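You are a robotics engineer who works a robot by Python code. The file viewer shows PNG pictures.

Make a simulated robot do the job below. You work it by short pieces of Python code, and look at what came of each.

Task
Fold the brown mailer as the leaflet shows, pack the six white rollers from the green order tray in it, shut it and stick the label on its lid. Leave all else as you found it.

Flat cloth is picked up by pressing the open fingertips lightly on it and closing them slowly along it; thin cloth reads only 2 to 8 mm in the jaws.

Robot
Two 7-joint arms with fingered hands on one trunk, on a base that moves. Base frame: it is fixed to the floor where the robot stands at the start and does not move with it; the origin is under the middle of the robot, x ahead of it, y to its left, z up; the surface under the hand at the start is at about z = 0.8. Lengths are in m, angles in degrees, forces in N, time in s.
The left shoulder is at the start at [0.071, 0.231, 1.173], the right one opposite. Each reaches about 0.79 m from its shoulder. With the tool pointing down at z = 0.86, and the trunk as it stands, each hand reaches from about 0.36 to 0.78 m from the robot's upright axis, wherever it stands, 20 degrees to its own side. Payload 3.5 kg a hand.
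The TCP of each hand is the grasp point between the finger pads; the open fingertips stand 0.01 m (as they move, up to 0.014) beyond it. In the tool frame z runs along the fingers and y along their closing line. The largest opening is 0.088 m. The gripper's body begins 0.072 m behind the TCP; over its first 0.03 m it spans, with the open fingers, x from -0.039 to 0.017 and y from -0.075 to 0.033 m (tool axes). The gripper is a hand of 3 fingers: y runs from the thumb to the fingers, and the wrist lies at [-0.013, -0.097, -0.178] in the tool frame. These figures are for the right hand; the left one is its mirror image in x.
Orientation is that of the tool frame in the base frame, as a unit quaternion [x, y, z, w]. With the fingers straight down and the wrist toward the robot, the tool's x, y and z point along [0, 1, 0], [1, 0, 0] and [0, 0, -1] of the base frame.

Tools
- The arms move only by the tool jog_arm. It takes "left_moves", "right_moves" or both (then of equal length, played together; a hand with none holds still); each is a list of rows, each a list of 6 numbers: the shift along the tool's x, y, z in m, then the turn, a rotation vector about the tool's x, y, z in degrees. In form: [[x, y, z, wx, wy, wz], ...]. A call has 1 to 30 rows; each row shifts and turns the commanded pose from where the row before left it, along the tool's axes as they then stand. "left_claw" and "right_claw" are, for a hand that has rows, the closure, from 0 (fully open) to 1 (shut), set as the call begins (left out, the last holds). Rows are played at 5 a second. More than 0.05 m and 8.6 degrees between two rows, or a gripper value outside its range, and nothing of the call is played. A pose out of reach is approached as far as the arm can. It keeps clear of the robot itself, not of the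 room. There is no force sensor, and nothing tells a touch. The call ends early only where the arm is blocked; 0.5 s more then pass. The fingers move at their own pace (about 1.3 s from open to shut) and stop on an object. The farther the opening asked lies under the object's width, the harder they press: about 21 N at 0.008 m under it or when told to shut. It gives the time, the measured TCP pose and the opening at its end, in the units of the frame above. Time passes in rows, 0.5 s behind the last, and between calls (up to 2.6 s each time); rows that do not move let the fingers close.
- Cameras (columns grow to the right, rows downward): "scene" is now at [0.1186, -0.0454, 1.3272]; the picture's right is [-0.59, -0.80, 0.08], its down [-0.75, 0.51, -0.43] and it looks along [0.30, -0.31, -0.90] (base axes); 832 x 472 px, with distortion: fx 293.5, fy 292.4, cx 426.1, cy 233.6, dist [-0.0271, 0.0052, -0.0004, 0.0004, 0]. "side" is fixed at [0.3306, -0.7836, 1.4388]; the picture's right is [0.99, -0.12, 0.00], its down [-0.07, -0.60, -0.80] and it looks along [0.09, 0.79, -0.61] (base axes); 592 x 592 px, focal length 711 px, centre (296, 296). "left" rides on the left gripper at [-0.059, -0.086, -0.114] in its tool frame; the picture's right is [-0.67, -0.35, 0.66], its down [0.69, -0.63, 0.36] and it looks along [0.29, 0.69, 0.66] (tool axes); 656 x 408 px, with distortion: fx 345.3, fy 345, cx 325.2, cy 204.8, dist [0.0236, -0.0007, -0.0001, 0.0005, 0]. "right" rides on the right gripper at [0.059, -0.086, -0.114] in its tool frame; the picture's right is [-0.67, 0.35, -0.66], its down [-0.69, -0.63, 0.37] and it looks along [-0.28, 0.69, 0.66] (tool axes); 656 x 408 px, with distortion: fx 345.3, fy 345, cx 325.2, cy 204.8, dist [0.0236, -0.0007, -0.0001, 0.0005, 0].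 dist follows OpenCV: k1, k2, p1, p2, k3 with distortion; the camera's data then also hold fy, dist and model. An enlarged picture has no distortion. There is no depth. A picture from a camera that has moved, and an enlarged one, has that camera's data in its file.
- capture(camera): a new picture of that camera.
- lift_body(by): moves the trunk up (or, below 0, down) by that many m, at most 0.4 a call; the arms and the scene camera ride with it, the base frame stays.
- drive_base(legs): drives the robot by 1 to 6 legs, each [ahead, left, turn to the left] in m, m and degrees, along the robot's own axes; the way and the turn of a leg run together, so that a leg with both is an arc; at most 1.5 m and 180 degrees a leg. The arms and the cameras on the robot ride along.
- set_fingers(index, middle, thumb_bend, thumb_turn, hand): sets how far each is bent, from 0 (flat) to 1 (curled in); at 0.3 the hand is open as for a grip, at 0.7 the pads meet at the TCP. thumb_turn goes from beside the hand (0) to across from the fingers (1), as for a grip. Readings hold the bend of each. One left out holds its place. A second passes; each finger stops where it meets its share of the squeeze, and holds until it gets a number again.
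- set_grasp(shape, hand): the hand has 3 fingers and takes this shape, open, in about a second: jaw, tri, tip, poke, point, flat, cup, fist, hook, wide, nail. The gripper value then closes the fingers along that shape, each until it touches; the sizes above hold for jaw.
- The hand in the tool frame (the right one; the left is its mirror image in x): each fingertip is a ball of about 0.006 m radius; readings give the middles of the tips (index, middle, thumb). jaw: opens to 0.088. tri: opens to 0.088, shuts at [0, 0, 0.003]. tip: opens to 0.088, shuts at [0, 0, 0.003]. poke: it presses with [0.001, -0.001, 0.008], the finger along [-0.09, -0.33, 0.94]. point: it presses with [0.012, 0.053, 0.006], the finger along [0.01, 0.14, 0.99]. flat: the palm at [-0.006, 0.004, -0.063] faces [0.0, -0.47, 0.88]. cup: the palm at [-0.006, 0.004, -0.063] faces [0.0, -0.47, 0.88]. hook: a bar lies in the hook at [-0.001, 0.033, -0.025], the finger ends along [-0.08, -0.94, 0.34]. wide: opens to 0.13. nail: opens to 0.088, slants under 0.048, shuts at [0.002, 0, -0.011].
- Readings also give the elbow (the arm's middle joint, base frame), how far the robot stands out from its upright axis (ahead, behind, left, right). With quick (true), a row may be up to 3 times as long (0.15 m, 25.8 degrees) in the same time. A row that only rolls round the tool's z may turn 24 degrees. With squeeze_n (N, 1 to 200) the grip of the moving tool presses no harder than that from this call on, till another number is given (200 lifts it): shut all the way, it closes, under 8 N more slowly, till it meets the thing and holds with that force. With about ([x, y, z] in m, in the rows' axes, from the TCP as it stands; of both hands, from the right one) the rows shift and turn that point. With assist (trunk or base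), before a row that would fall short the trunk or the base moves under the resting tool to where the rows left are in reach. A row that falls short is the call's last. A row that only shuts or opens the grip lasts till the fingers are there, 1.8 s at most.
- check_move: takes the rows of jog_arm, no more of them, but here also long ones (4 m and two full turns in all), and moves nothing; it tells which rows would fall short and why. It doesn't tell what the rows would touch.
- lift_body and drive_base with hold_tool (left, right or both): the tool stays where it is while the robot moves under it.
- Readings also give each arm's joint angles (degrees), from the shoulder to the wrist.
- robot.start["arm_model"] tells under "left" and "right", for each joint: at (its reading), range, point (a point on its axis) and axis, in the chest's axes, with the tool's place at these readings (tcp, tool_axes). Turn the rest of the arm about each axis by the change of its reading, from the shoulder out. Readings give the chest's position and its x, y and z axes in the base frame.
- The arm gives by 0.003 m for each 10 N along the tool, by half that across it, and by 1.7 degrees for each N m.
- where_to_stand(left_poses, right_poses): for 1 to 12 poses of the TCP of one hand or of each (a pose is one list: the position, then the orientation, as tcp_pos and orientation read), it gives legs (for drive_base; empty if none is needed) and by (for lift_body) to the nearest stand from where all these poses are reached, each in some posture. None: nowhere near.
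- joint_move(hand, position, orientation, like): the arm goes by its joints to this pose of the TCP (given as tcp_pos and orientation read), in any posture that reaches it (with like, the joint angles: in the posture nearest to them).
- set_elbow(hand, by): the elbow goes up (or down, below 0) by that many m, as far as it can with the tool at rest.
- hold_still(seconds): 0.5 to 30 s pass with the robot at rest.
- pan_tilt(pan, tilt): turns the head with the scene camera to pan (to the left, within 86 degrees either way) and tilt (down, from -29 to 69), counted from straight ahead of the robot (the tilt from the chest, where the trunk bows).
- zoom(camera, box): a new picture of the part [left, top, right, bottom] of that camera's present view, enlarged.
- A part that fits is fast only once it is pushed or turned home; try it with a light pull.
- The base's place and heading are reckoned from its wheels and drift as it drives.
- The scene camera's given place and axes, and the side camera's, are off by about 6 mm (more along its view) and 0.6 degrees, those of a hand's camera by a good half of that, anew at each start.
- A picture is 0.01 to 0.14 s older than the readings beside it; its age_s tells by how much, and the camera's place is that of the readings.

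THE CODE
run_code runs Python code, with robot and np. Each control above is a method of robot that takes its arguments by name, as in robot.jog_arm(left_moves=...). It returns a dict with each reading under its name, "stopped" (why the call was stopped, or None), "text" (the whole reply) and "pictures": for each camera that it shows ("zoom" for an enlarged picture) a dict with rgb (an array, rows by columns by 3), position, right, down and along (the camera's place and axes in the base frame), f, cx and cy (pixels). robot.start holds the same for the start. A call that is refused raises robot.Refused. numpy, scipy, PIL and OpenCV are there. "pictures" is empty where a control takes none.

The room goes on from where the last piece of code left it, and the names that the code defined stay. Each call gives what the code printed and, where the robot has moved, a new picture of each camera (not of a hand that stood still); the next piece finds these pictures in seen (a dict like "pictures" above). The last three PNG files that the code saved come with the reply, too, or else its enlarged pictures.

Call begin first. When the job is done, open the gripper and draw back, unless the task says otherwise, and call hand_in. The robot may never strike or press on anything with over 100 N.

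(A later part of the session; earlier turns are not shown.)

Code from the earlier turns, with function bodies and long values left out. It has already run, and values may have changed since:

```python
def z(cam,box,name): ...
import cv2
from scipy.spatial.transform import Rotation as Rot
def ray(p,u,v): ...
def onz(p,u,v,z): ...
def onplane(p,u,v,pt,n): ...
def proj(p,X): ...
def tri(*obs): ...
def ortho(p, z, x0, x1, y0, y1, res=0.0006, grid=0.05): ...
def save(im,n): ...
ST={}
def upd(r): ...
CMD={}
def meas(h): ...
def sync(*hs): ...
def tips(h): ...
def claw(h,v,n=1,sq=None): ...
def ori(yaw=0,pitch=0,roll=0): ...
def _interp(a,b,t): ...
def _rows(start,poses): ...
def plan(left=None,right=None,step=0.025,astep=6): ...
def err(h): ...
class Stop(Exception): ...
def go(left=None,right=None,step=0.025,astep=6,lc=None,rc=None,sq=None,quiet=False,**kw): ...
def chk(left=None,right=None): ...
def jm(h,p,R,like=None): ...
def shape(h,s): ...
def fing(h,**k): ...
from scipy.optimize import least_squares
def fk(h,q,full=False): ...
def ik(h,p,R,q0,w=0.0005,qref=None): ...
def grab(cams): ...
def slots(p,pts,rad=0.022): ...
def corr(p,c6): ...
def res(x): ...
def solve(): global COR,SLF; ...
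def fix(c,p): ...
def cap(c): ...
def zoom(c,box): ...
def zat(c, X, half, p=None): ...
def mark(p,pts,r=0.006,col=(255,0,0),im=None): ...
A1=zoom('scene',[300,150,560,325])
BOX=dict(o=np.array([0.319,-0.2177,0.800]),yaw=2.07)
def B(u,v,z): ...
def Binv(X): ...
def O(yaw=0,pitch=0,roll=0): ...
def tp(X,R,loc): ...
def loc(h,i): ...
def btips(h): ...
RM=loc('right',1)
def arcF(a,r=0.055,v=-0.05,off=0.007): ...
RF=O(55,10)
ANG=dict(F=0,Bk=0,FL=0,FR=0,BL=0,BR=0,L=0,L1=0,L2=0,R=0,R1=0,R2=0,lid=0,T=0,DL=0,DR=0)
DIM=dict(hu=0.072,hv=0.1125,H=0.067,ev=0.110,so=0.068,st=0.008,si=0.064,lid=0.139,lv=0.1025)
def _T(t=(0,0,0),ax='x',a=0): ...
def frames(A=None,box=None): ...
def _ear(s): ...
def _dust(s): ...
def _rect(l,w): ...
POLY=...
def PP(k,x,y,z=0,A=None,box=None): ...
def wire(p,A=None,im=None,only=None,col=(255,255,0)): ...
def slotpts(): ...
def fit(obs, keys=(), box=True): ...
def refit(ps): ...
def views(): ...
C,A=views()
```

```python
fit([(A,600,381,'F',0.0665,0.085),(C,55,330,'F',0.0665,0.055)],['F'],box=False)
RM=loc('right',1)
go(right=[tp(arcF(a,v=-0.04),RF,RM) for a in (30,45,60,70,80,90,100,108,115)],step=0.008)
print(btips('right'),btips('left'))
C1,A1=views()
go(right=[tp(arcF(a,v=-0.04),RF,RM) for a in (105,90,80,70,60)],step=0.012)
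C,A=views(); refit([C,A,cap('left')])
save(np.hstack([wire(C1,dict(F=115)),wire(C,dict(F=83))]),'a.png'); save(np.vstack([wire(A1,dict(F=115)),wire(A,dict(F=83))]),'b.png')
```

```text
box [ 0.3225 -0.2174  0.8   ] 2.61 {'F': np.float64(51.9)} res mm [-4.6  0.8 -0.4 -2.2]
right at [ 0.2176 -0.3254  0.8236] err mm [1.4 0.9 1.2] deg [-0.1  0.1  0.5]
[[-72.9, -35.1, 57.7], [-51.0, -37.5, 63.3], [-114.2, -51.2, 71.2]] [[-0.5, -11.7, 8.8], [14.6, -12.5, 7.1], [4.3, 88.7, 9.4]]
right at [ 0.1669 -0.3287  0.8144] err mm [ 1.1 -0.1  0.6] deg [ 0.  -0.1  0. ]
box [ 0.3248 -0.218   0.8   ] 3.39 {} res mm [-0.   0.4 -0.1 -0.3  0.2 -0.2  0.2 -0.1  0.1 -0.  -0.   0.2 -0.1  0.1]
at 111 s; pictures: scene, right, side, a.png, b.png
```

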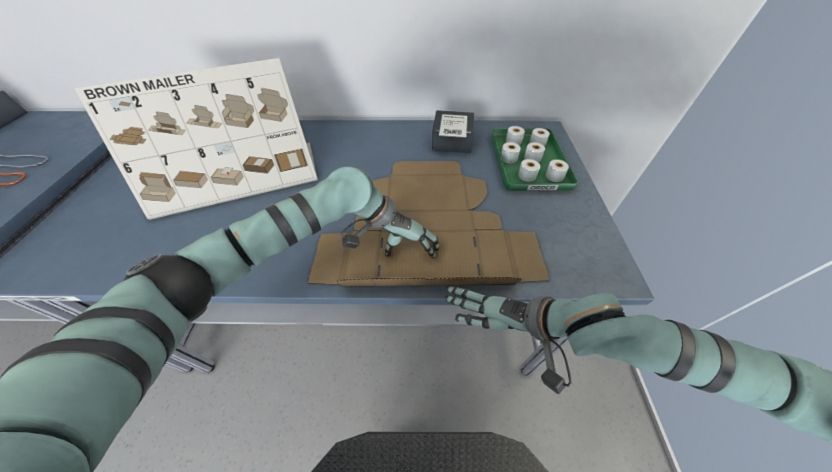

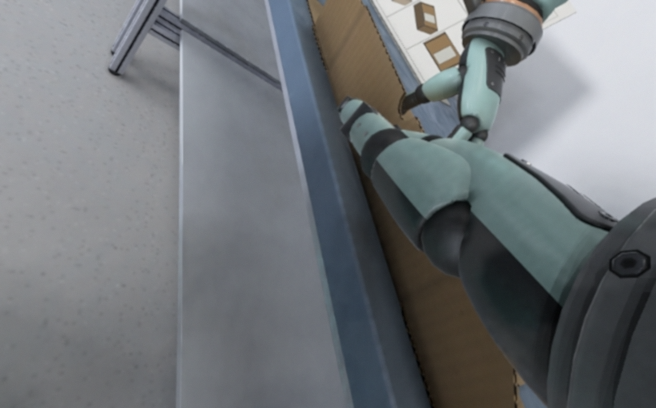

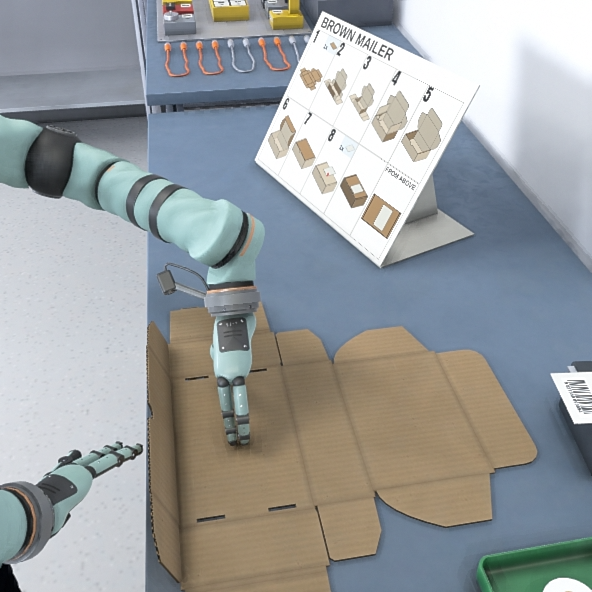

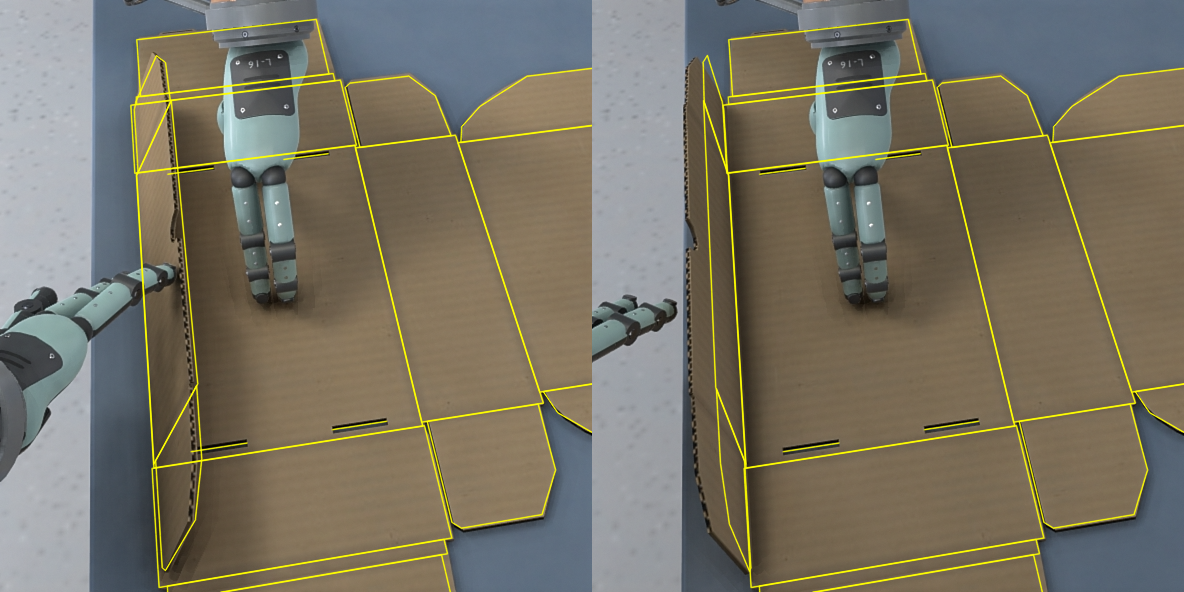

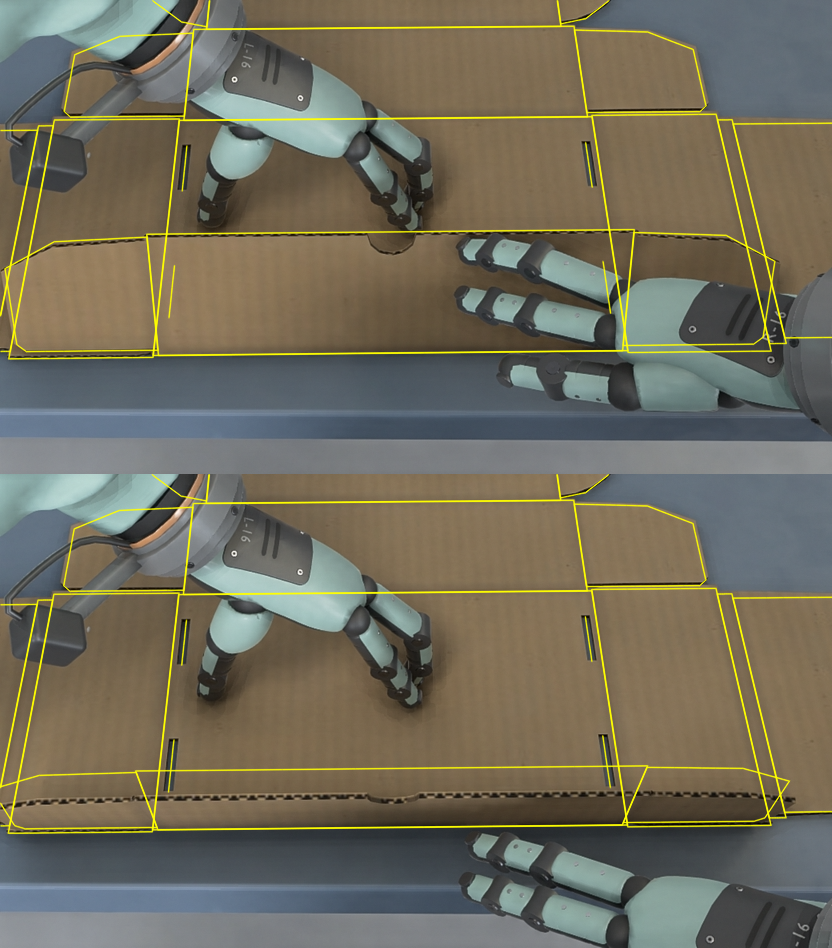

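```python
fit([(A,560,797-474,'F',0.0665,0.07),(C,690-592,400,'F',0.0665,0.11)],['F'],box=False)
go(left=(CMD['left'][0]+[0,0,0.015],CMD['left'][1]),step=0.005)
go(left=[(B(0.022,0.04,0.02),O(-90,0)),(B(0.022,0.04,0.007),O(-90,0))],step=0.006)
RF=O(55,0)
go(right=[tp(arcF(a,r=0.052,v=-0.03),RF,RM) for a in (60,70,80,90,100,110,120,130,138,145)],step=0.008)
print(btips('right'),btips('left'))
C1,A1=views()
go(right=[tp(arcF(a,r=0.052,v=-0.03),RF,RM) for a in (130,115,100,90,80,65)],step=0.012)
C,A=views(); refit([C,A,cap('left')])
save(np.hstack([wire(C1,dict(F=143),only=['F','base']),wire(C,dict(F=90),only=['F','base'])]),'a.png')
```

```text
box [ 0.3248 -0.218   0.8   ] 3.39 {'F': np.float64(71.0)} res mm [-1.4  0.3 -0.8 -2.7]
left at [ 0.3232 -0.178   0.8224] err mm [ 0.6 -0.5  0.4] deg [ 0.2 -0.1 -0. ]
left at [ 0.345  -0.1763  0.8116] err mm [0.6 0.5 4.6] deg [-0.7 -0.2  0.2]
right at [ 0.24   -0.3209  0.8222] err mm [0.5 0.3 1.8] deg [ 0.5 -0.4  0.5]
[[-52.0, -25.5, 43.5], [-31.1, -27.7, 43.4], [-91.7, -39.8, 62.7]] [[18.7, -11.1, 8.7], [32.3, -11.0, 7.7], [22.3, 89.3, 9.1]]
right at [ 0.1729 -0.3251  0.8309] err mm [0.1 0.  1.9] deg [ 0.   0.1 -0.1]
box [ 0.3242 -0.2211  0.8   ] 6.07 {} res mm [15.8 -9.2 -9.2  4.  -0.6  0.   0.1  2.7 -0.2  7.1  0.2  0.4]
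at 122 s; pictures: scene, right, left, side, a.png
```

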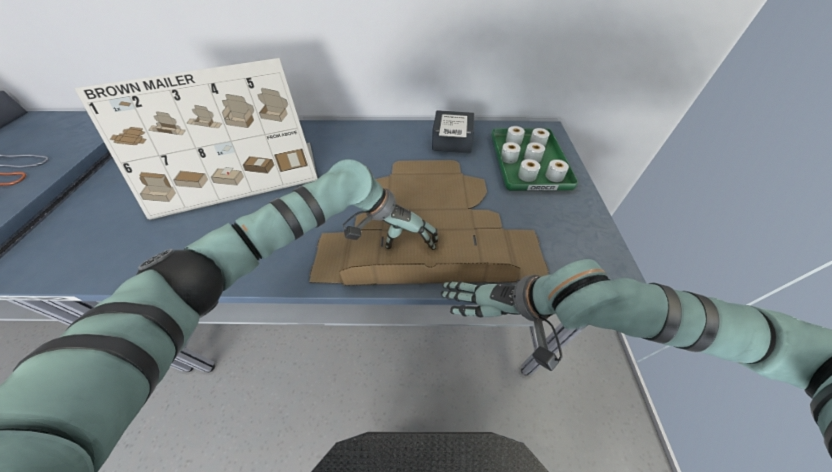

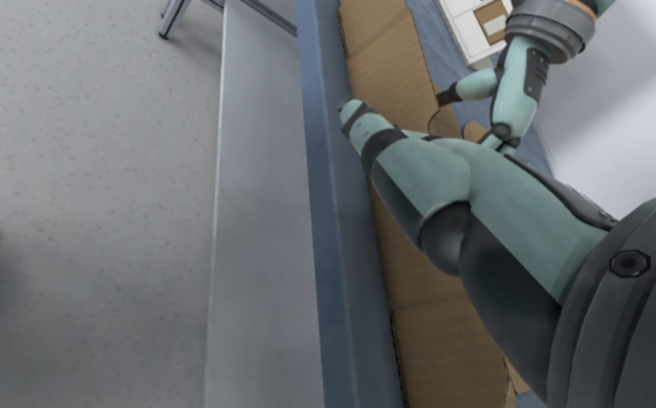

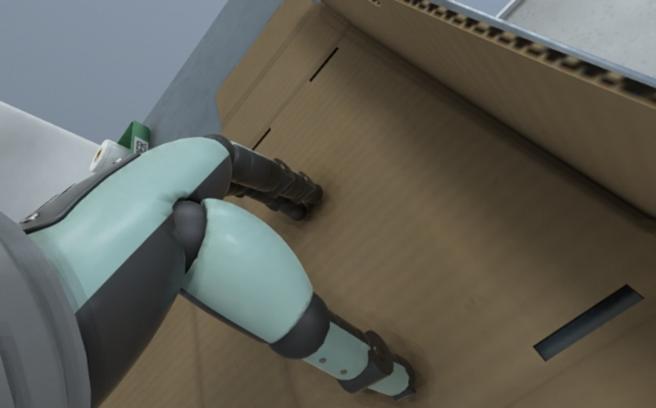

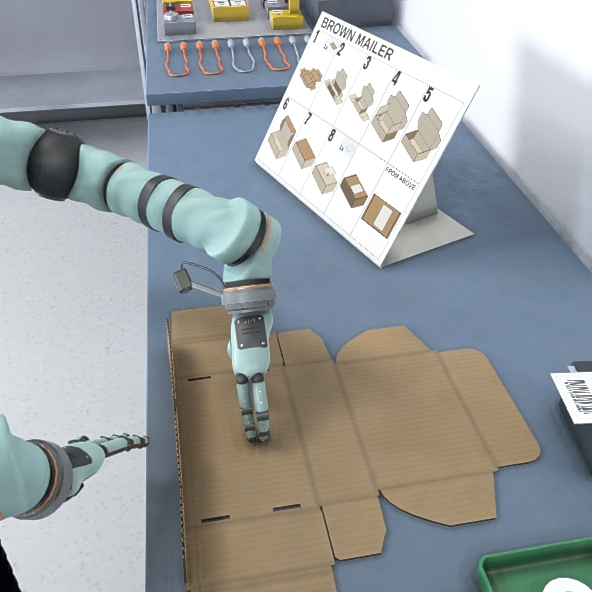

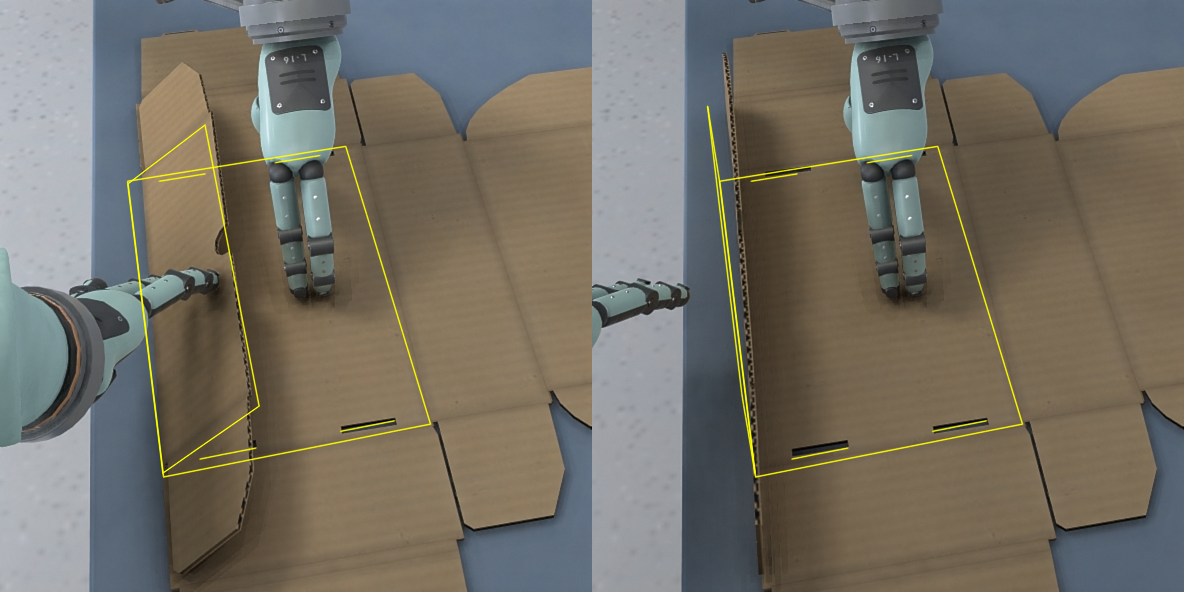

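```python
def refit(ps):
    obs=[]; L=[(u,v) for v in(.1067,-.1067) for u in(.0385,-.0372)]
    for p in ps:
        for j,x in enumerate(slots(p,slotpts(),0.026)):
            if x is not None: obs.append((p,x[0],x[1],'base',*L[j]))
    def rs(b,ob): 
        F=frames(None,b)['base']; return np.array([np.linalg.norm(proj(p,(F@[a,c,0.001,1])[:3])[0]-[u,v])*np.linalg.norm(F[:3,3]-p['position'])/p['f']*1000 for p,u,v,k,a,c in ob])
    if len(obs)<2: print('too few slots'); return
    best=None
    import itertools
    for i,j in itertools.combinations(range(len(obs)),2):
        if obs[i][4:]==obs[j][4:]: continue
        X=[onz(o[0],o[1],o[2],BOX['o'][2]+0.002)[:2] for o in(obs[i],obs[j])]; l=[np.array(o[4:]) for o in(obs[i],obs[j])]
        yaw=np.degrees(np.arctan2(*(X[1]-X[0])[::-1])-np.arctan2(*(l[1]-l[0])[::-1])); yaw=(yaw-BOX['yaw']+180)%360-180+BOX['yaw']
        o=(X[0]+X[1])/2-Rot.from_euler('z',yaw,degrees=True).apply([*((l[0]+l[1])/2),0])[:2]
        b=dict(o=np.r_[o,BOX['o'][2]],yaw=yaw); e=rs(b,obs); sc=np.minimum(e,2.5).sum()
        if best is None or sc<best[0]: best=(sc,e)
    fit([o for o,e in zip(obs,best[1]) if e<2.5])
refit([C,A,cap('left')])
fit([(C,748-592,380,'F',0.0665,0.1)],['F'],box=False)
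save(wire(A,only=['F','FL','FR','base']),'a.png');save(wire(C,only=['F','FL','FR','base']),'b.png')
```

```text
box [ 0.3289 -0.2189  0.8   ] 3.67 {} res mm [-0.2  0.4 -0.2 -0.2  0.2 -0.3  0.2 -0.3 -0.   0.1]
box [ 0.3289 -0.2189  0.8   ] 3.67 {'F': np.float64(92.8)} res mm [-0.7 -6.3]
at 122 s; pictures: a.png, b.png
```

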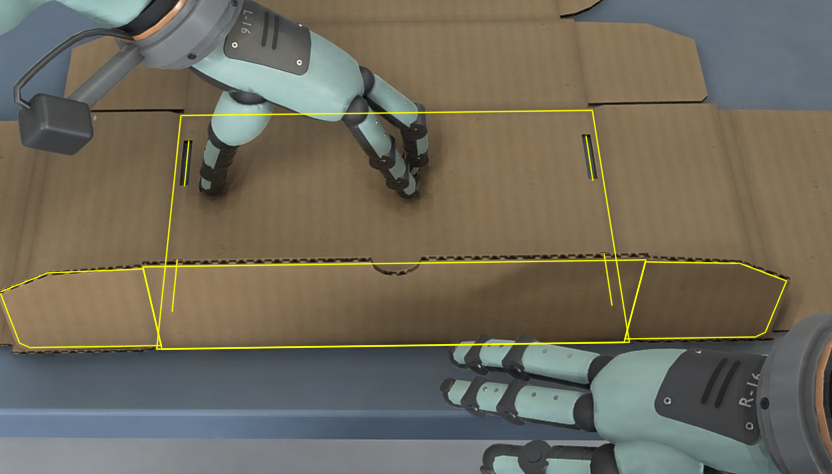

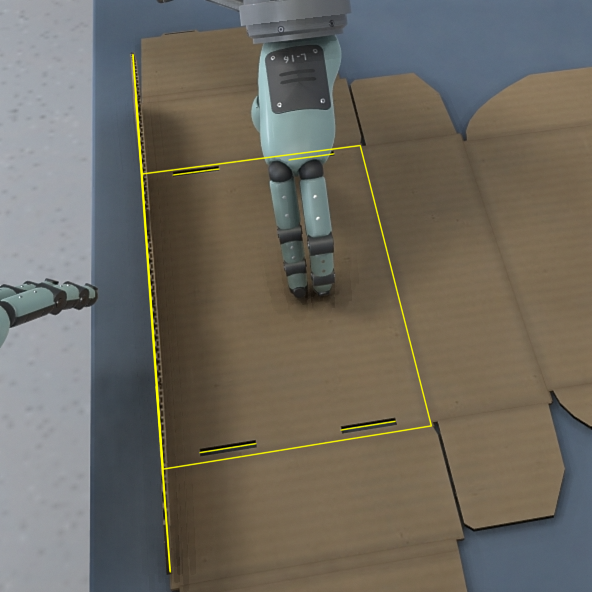

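```python
go(left=[(CMD['left'][0]+[0,0,0.02],CMD['left'][1]),(B(0.02,0.08,0.14),O(-90,0)),(B(-0.02,0.22,0.16),O(-70,0))],
   right=[(CMD['right'][0]+[-0.005,0,0.02],CMD['right'][1]),(B(-0.13,-0.2,0.14),O(55,0)),(B(-0.05,-0.26,0.16),O(70,0))])
r=upd(robot.drive_base(legs=[[0.13,0,0]])); sync(); print(r['stopped'],ST['robot x, y, heading'])
upd(robot.pan_tilt(pan=0,tilt=52))
shape('right','nail'); claw('right',0.3); print(ST['right_fingertips'])
A=zat('scene',B(0,0,0),0.13); refit([A]); C=zoom('side',[100,292,400,592]); refit([C])
```

```text
left at [ 0.2957 -0.0009  0.9588] err mm [ 0.8 -0.2 -1.2] deg [-0.1 -0.  -0.1]
right at [ 0.296  -0.4803  0.9601] err mm [0.3 1.3 0.1] deg [ 0.1  0.1 -0.2]
None [-0.0626, -0.2311, 2.7]
[[-0.0001, 0.0354, -0.0039], [-0.0072, -0.0031, -0.0393], [-0.0011, -0.0365, -0.0037]]
box [ 0.3359 -0.219   0.8   ] 3.75 {} res mm [ 0.1  0.  -0.1  0. ]
box [ 0.329  -0.2189  0.8   ] 3.63 {} res mm [-0.   0.4  0.1  0.3 -0.2 -0.2  0.1 -0.3]
at 132 s; pictures: scene, right, left, side, 184_zoom.png, 185_zoom.png
```

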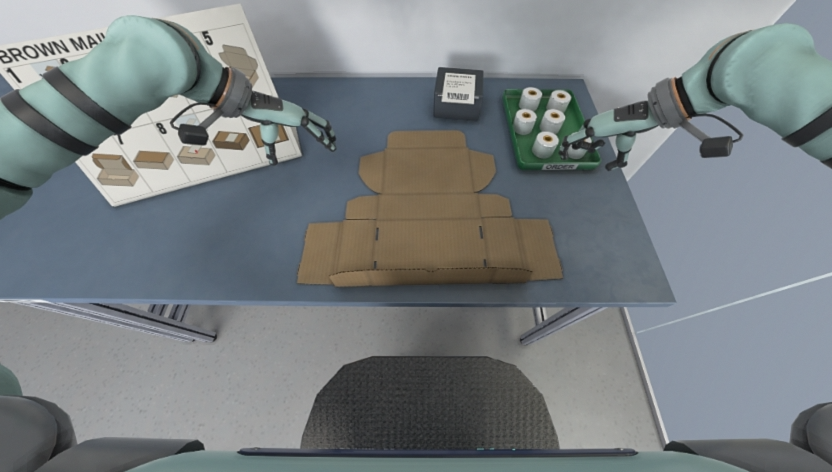

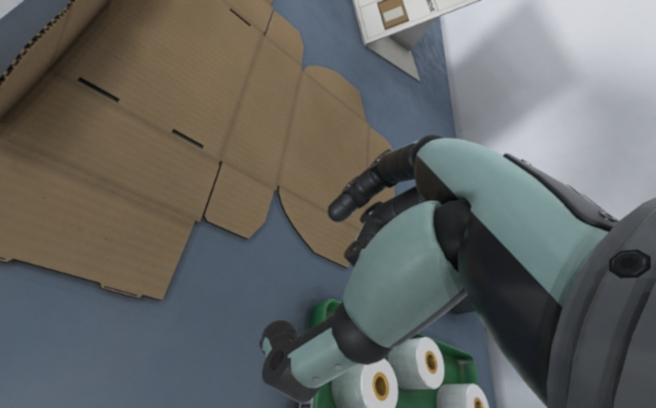

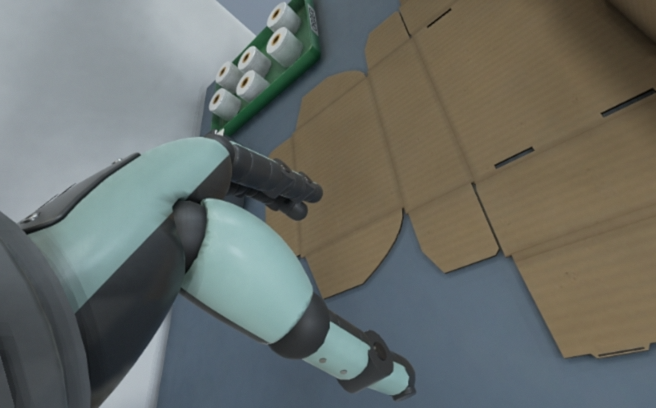

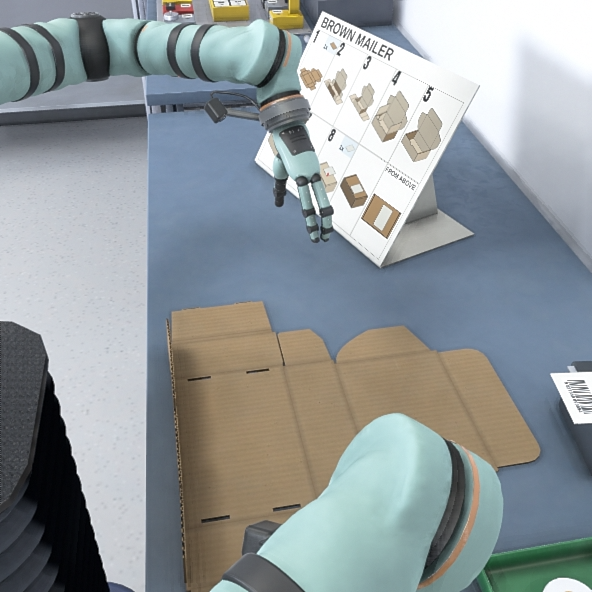

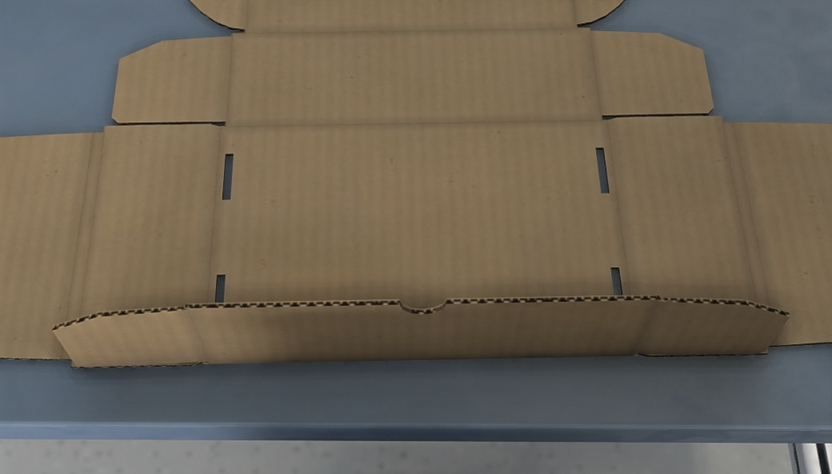

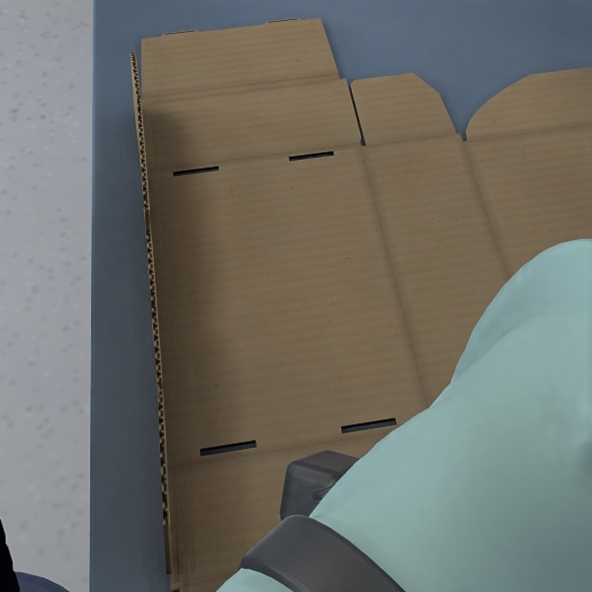

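```python
SIDE=[np.zeros(3),0.0]
def fix(c,p):
    q=corr(p,COR[c])
    if c=='side':
        Rz=Rot.from_euler('z',SIDE[1],degrees=True); c0=np.array([0.33,-0.22,0])
        q['position']=Rz.apply(q['position']-c0)+c0+SIDE[0]
        for k in('right','down','along'): q[k]=Rz.apply(q[k])
    return q
bs=dict(BOX)
refit([A,cap('left'),cap('right')])
SIDE=[BOX['o']-bs['o'],BOX['yaw']-bs['yaw']]; print(SIDE)
RT=loc('right',2)
RN=O(57,25)
d=np.array([np.cos(np.radians(57)),np.sin(np.radians(57))]); e0=np.array([0.188,-0.151])
def nailp(s,z): q=e0+d*s; return tp(B(q[0],q[1],z),RN,RT)
print(chk(right=[nailp(-0.018,0.06),nailp(-0.018,0.008),nailp(0.02,0.008)]))
go(left=[(B(0.02,0.04,0.12),O(-90,0)),(B(0.02,0.04,0.02),O(-90,0))],right=[nailp(-0.018,0.12),nailp(-0.018,0.02)])
go(left=(B(0.02,0.04,0.007),O(-90,0)),right=nailp(-0.018,0.011),step=0.004)
for zc in (0.009,0.0075,0.006,0.0045):
    go(right=nailp(-0.018,zc),quiet=True); print(zc,btips('right')[2],ST['right_fingertips'][2],(err('right')[0]*1000).round(1))
p=zat('right',tips('right')[2],0.035); save(wire(p,only=['DR'],im=mark(p,tips('right'))),'a.png')
```

```text
box [ 0.3289 -0.219   0.8   ] 3.48 {} res mm [ 0.1 -0.6 -0.2  0.5  0.4 -0.2 -0.   0.2  0.2  0.1]
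[array([-0.    , -0.0001,  0.    ]), np.float64(-0.1510398418303769)]
every row is in reach
right fingertips at the last pose, as now bent (base frame): [[0.567, -0.283, 0.838], [0.548, -0.33, 0.854], [0.535, -0.341, 0.808]]
left at [ 0.3459 -0.1798  0.8197] err mm [-0.6 -1.9 -0.3] deg [0.1 0.1 0.1]
right at [ 0.5324 -0.3415  0.8323] err mm [-0.6  1.8  0.2] deg [-0.  0. -0.]
left at [ 0.3457 -0.1783  0.8108] err mm [-0.8 -0.4  3.8] deg [-0.8 -0.3  0.2]
right at [ 0.5313 -0.3434  0.824 ] err mm [-1.7 -0.1  0.9] deg [-0.  0. -0.]
0.009 [175.4, -166.6, 9.4] [0.0004, -0.0374, -0.0039] [-1.  -0.6  0.5]
0.0075 [176.0, -167.1, 9.4] [0.0004, -0.0374, -0.0039] [-0.4 -1.1  2. ]
0.006 [178.1, -167.5, 7.5] [-0.0015, -0.0372, -0.0032] [-0.2 -0.8  2.1]
0.0045 [178.5, -165.6, 7.6] [-0.0012, -0.0357, -0.0037] [-0.3  0.   2.6]
at 141 s; pictures: scene, right, left, side, a.png
```

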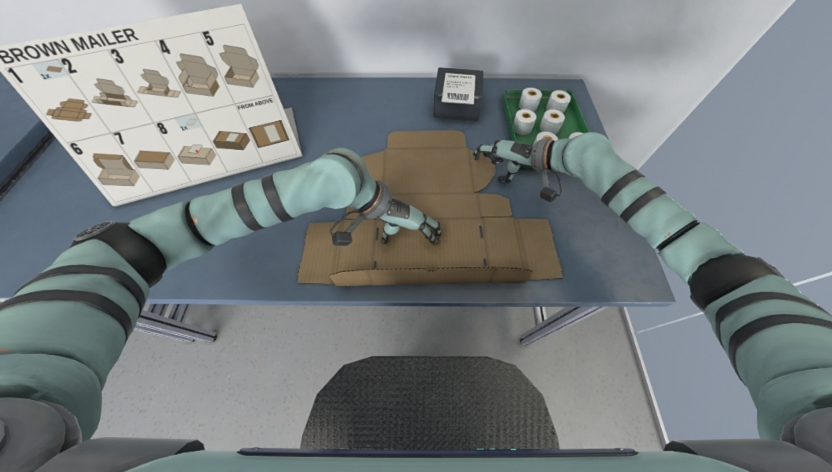

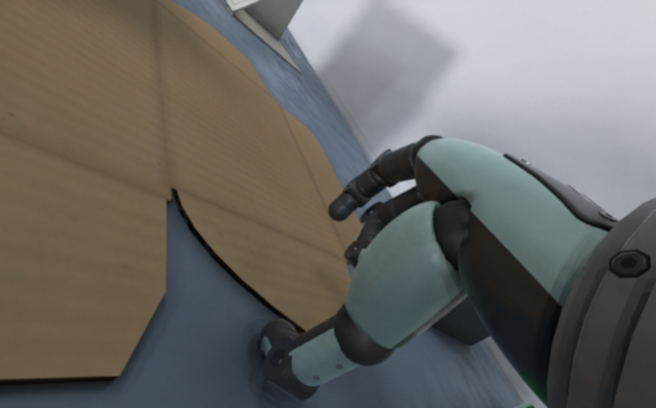

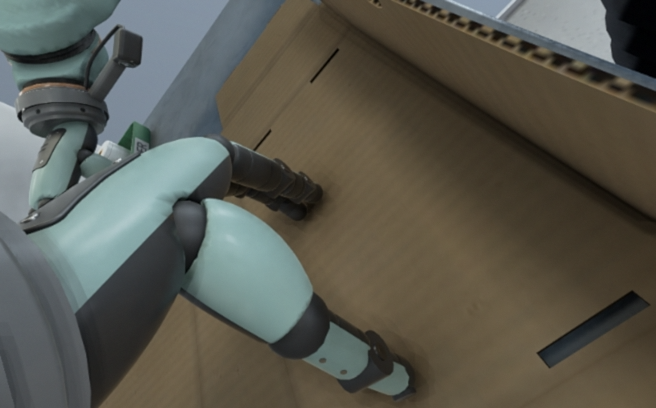

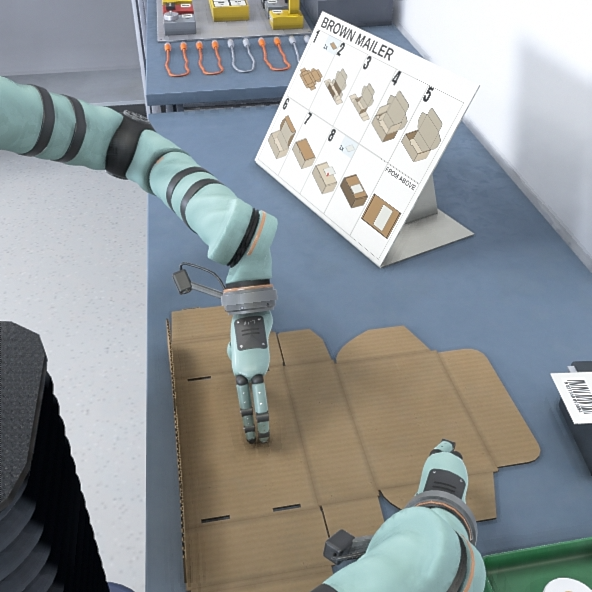

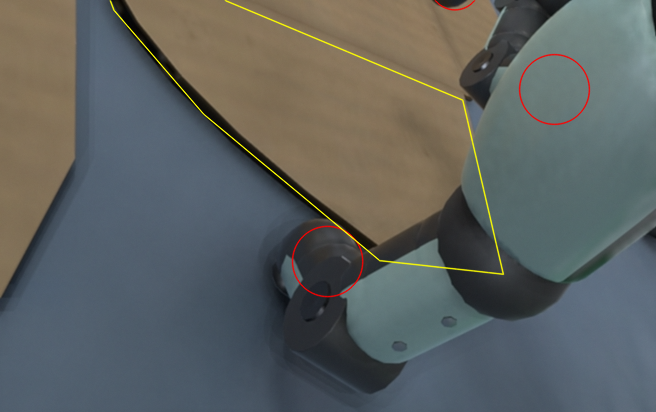

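```python
SIDE=[np.zeros(3),0.0]
ims=[]
for s in (-0.008,-0.002,0.004,0.012):
    go(right=nailp(s,0.006),step=0.002,quiet=True); print(s,btips('right')[2],ST['right_fingertips'][2],(err('right')[0]*1000).round(1))
    ims.append(zoom('right',[150,220,420,388])['rgb'])
save(np.vstack([np.hstack(ims[:2]),np.hstack(ims[2:])]),'a.png')
```

```text
-0.008 [179.6, -157.4, 6.6] [0.0012, -0.0379, -0.0021] [-1.7 -0.4  2.3]
-0.002 [185.5, -154.4, 8.1] [-0.0012, -0.0379, -0.0046] [-0.6 -0.2  1.6]
0.004 [188.3, -150.9, 5.4] [-0.0001, -0.038, -0.0026] [-0.3 -2.9  0.7]
0.012 [191.7, -143.7, 7.8] [0.0003, -0.0376, -0.0042] [-0.8 -2.5  1.5]
at 146 s; pictures: scene, right, side, a.png
```

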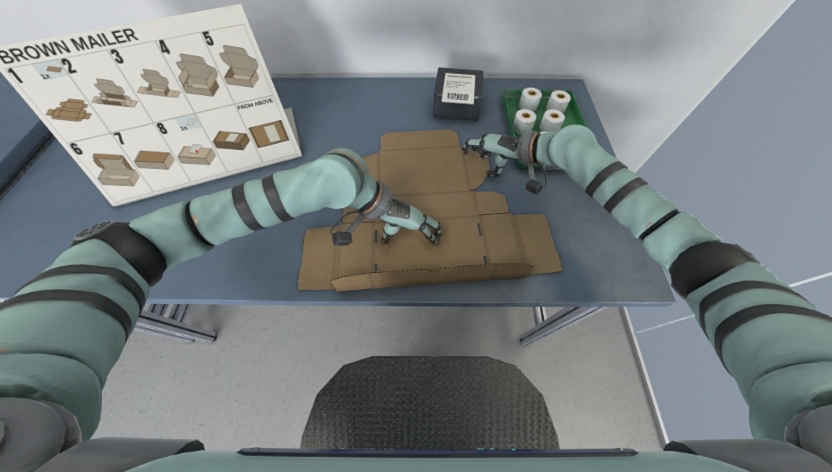

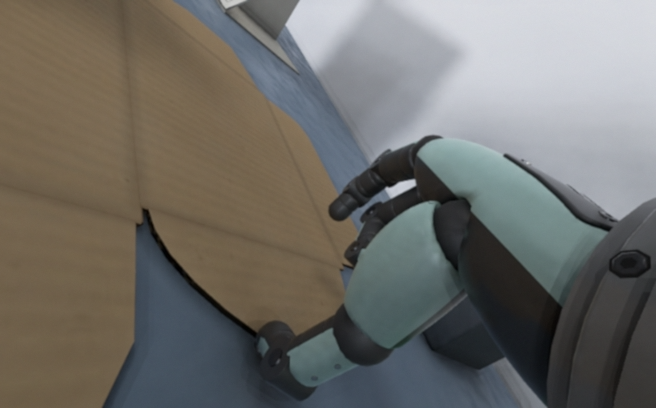

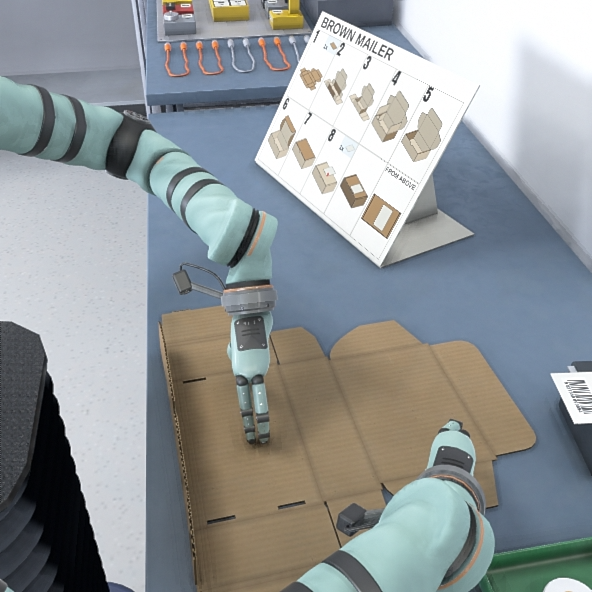

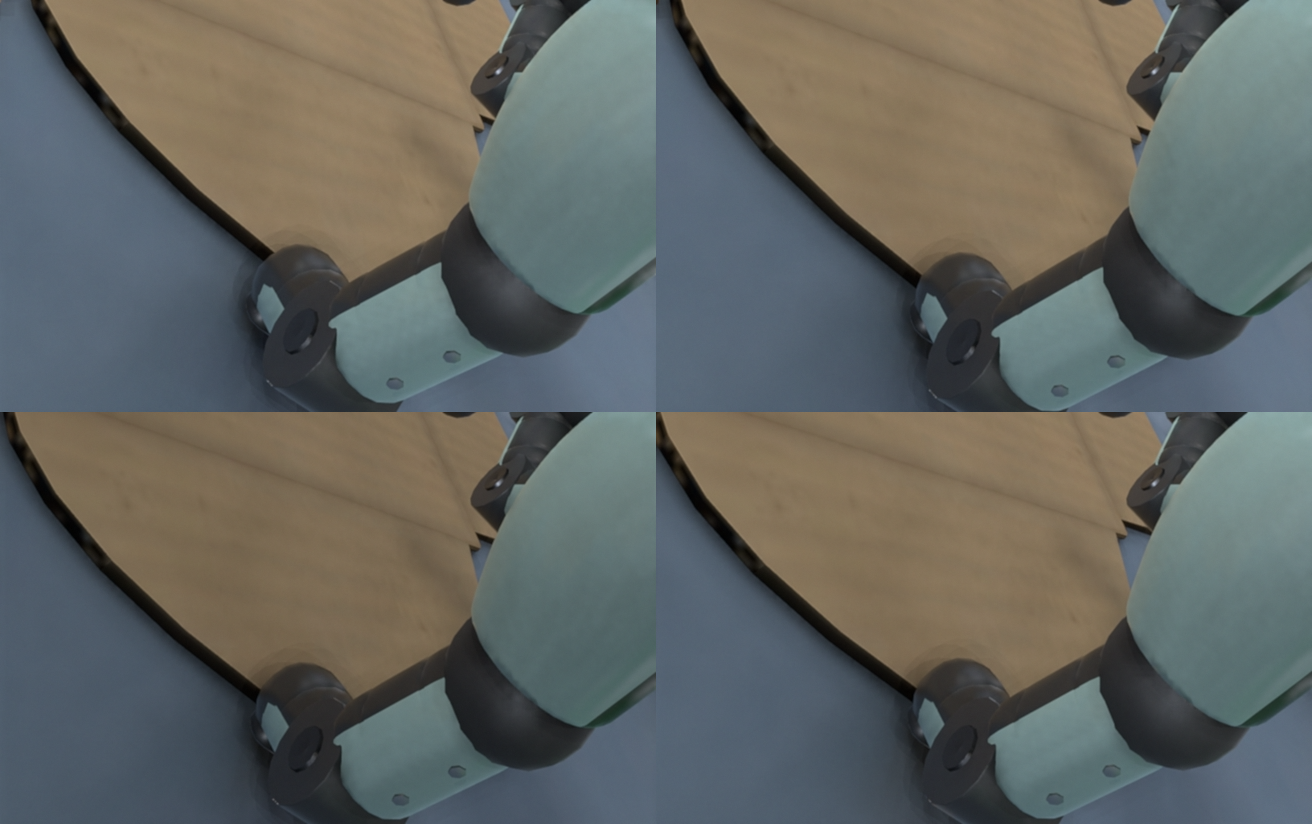

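```python
ims=[]
for s,zc in ((0.013,0.010),(0.014,0.015),(0.016,0.022),(0.018,0.03)):
    go(right=nailp(s,zc),step=0.002,quiet=True); print(s,btips('right')[2],ST['right_fingertips'][2],(err('right')[0]*1000).round(1))
    ims.append(zoom('right',[100,180,440,391])['rgb'])
save(np.vstack([np.hstack(ims[:2]),np.hstack(ims[2:])]),'a.png')
```

```text
0.013 [192.4, -141.0, 10.9] [0.0008, -0.0384, -0.0042] [-0.1 -0.3  1.1]
0.014 [194.6, -139.8, 15.0] [-0.0003, -0.0368, -0.003] [-0.4 -0.9  0.6]
0.016 [193.3, -137.7, 21.4] [0.0002, -0.0377, -0.0024] [-2.  -0.5  1. ]
0.018 [195.7, -136.8, 28.7] [0.0002, -0.0377, -0.0024] [-0.6 -1.2  0.3]
at 152 s; pictures: scene, right, side, a.png
```

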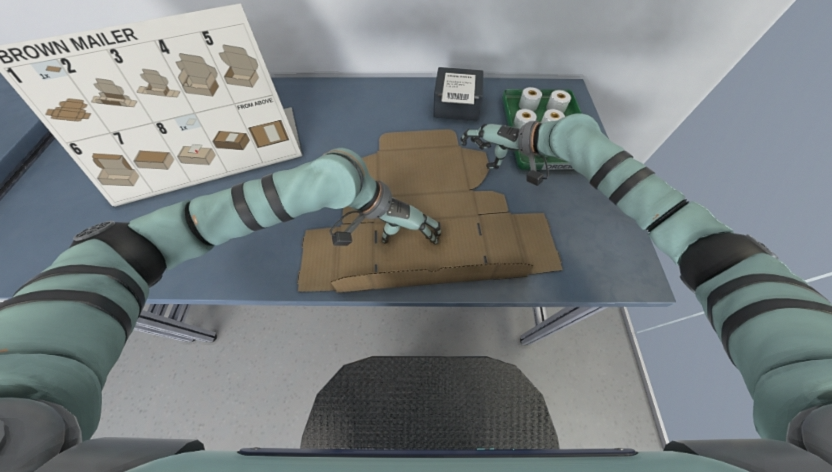

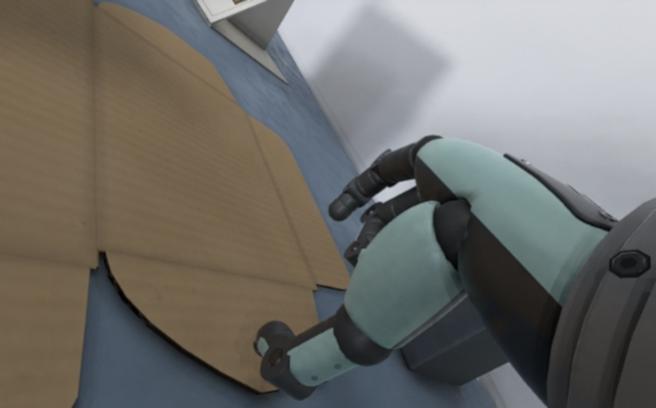

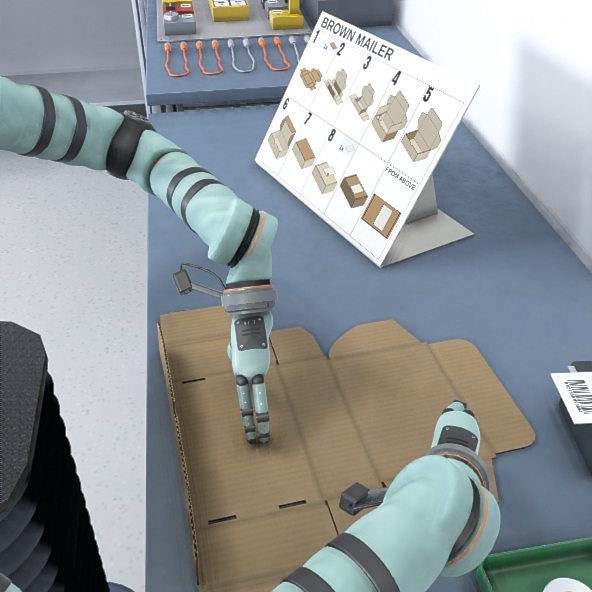

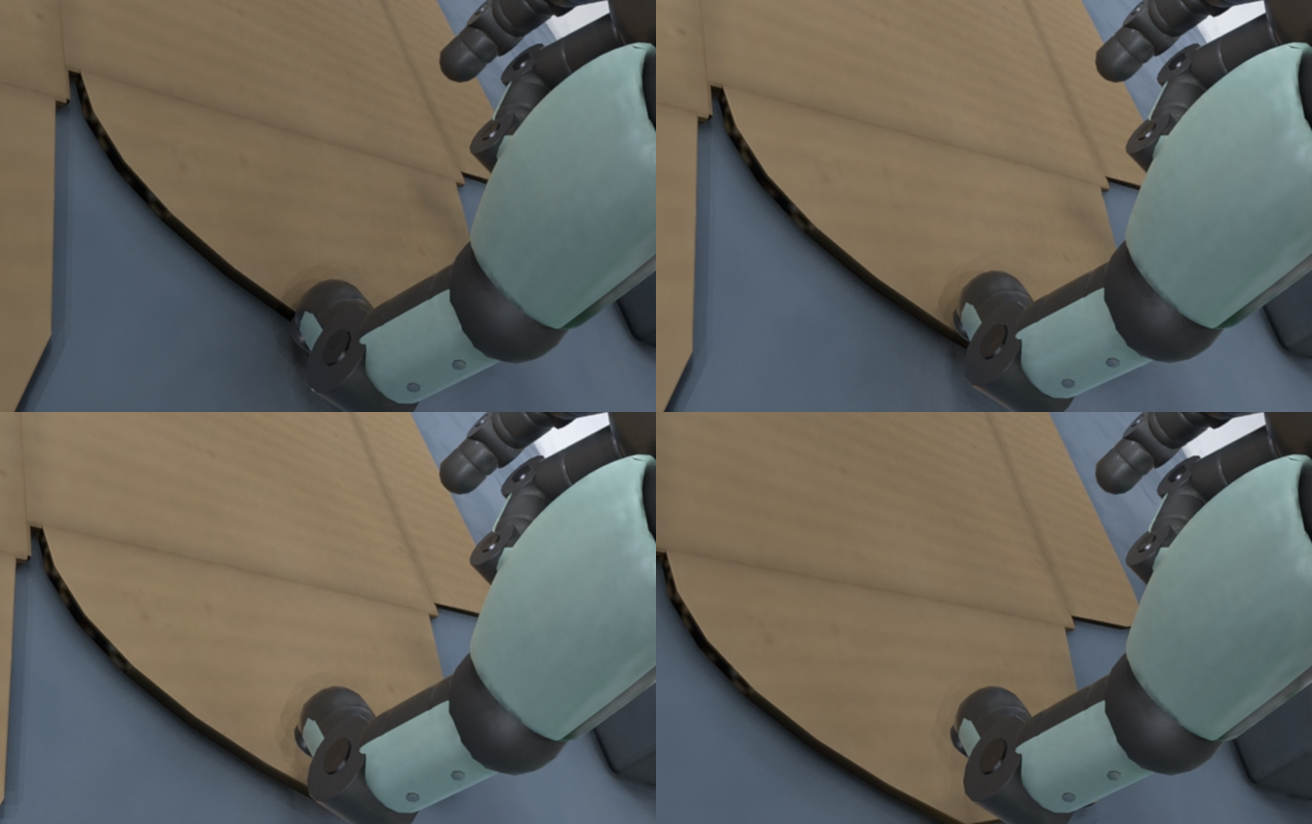

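```python
go(left=[(CMD['left'][0]+[0,0,0.02],CMD['left'][1]),(B(0.0,0.06,0.12),O(-70,0))],right=[nailp(0,0.08),(B(0.12,-0.24,0.11),O(75,12))])
shape('right','flat')
C=zoom('side',[100,292,400,592]); refit([C,cap('left'),cap('right')])
RM=loc('right',1)
print(chk(left=[(B(-0.068,-0.045,0.11),O(0,0)),(B(-0.068,-0.045,0.045),O(0,0)),(B(-0.068,-0.045,0.125),O(0,0,-8))]))
print(chk(right=[tp(B(0.18,-0.19,0.01),O(80,12),RM),tp(B(0.18,-0.09,0.01),O(80,12),RM),tp(B(0.13,-0.09,0.09),O(105,10),RM)]))
A=zat('scene',B(0.05,0,0),0.2); save(wire(A),'a.png')
```

```text
left at [ 0.3274 -0.1602  0.9206] err mm [ 2.1 -1.1  0.6] deg [ 0.3 -0.2 -0.2]
right at [ 0.4638 -0.4519  0.9098] err mm [ 0.5 -0.6 -0.2] deg [-0.1  0.   0.2]
box [ 0.3284 -0.2184  0.8   ] 7.49 {} res mm [-0.3  0.1  0.4  0.  -0.3 -0.6 -0.3 -0.6  0.4 -0.9 -0.2 -0.9  1.1  0.3]
left hand would fall short: row 1, 2, 3 (row 1: joint 7 at its end (1 is at the shoulder); short by 0.003 m and 2.0 degrees; another posture of the arm reaches the last pose; with assist the robot looks for a place from which the rows are in reach)
left fingertips at the last pose, as now bent (base frame): [[0.317, -0.271, 0.924], [0.315, -0.258, 0.92], [0.217, -0.279, 0.924]]
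every row is in reach
right fingertips at the last pose, as now bent (base frame): [[0.454, -0.304, 0.896], [0.469, -0.291, 0.89], [0.438, -0.352, 0.911]]
at 155 s; pictures: scene, right, left, side, a.png
```

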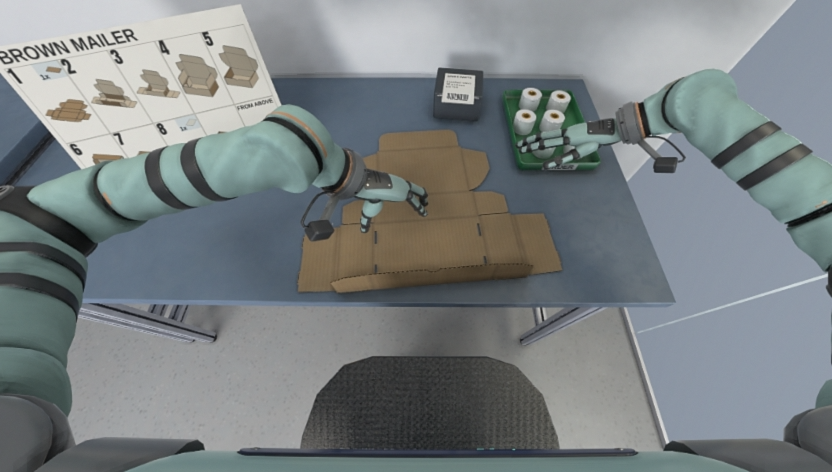

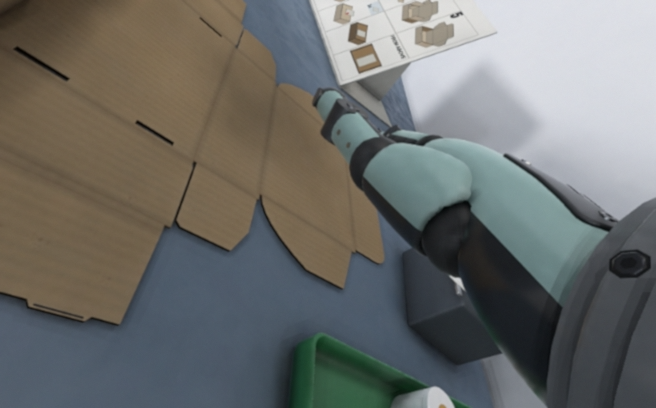

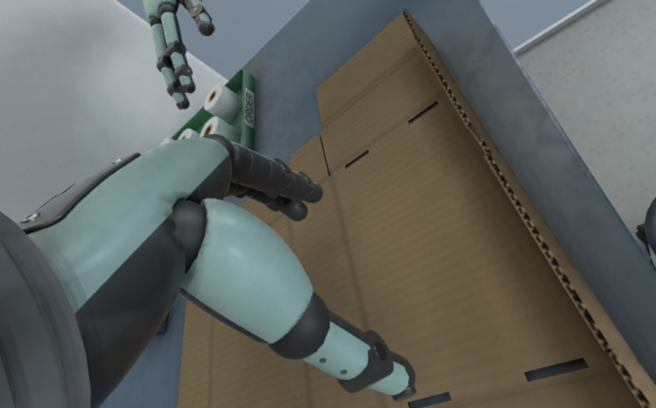

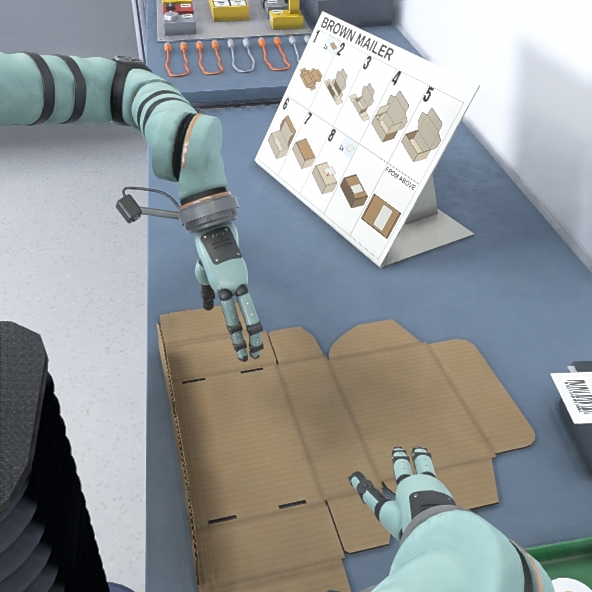

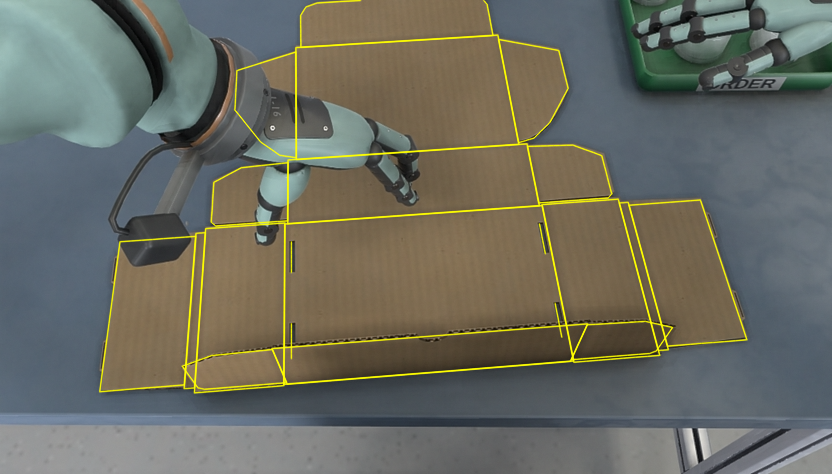

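```python
def ikpath(h,path,q0=None):
    q=np.array(ST[h+'_joint angles'] if q0 is None else q0,float); out=[]
    for P in plan(**{h:path},step=0.05,astep=15)[h]:
        q,e=ik(h,*P,q,w=0.002); out.append(np.r_[q,e])
    return np.array(out)
for v,pit,roll in [(0.03,0,-8),(0.03,0,8),(-0.03,-15,-8),(0.03,-15,-8),(-0.03,-15,8)]:
    print(v,pit,roll,chk(left=[(B(-0.068,v,0.11),O(-3,pit)),(B(-0.068,v,0.045),O(-3,pit)),(B(-0.068,v,0.125),O(-6,pit,roll))]).split('\n')[0])
print(O(0,0,8).apply([0,0,1]))
```

```text
0.03 0 -8 left hand would fall short: row 2 (row 2: joint 7 at its end (1 is at the shoulder); short by 0.057 m and 2.0 degrees; another posture of the arm reaches the last pose; with assist the robot looks for a place from which the rows are in reach)
0.03 0 8 left hand would fall short: row 2, 3 (row 2: joint 7 at its end (1 is at the shoulder); short by 0.057 m and 2.0 degrees; another posture of the arm reaches the last pose; with assist the robot looks for a place from which the rows are in reach)
-0.03 -15 -8 every row is in reach
0.03 -15 -8 every row is in reach
-0.03 -15 8 every row is in reach
[-0.0181  0.138  -0.9903]
at 155 s; pictures: scene, side
```

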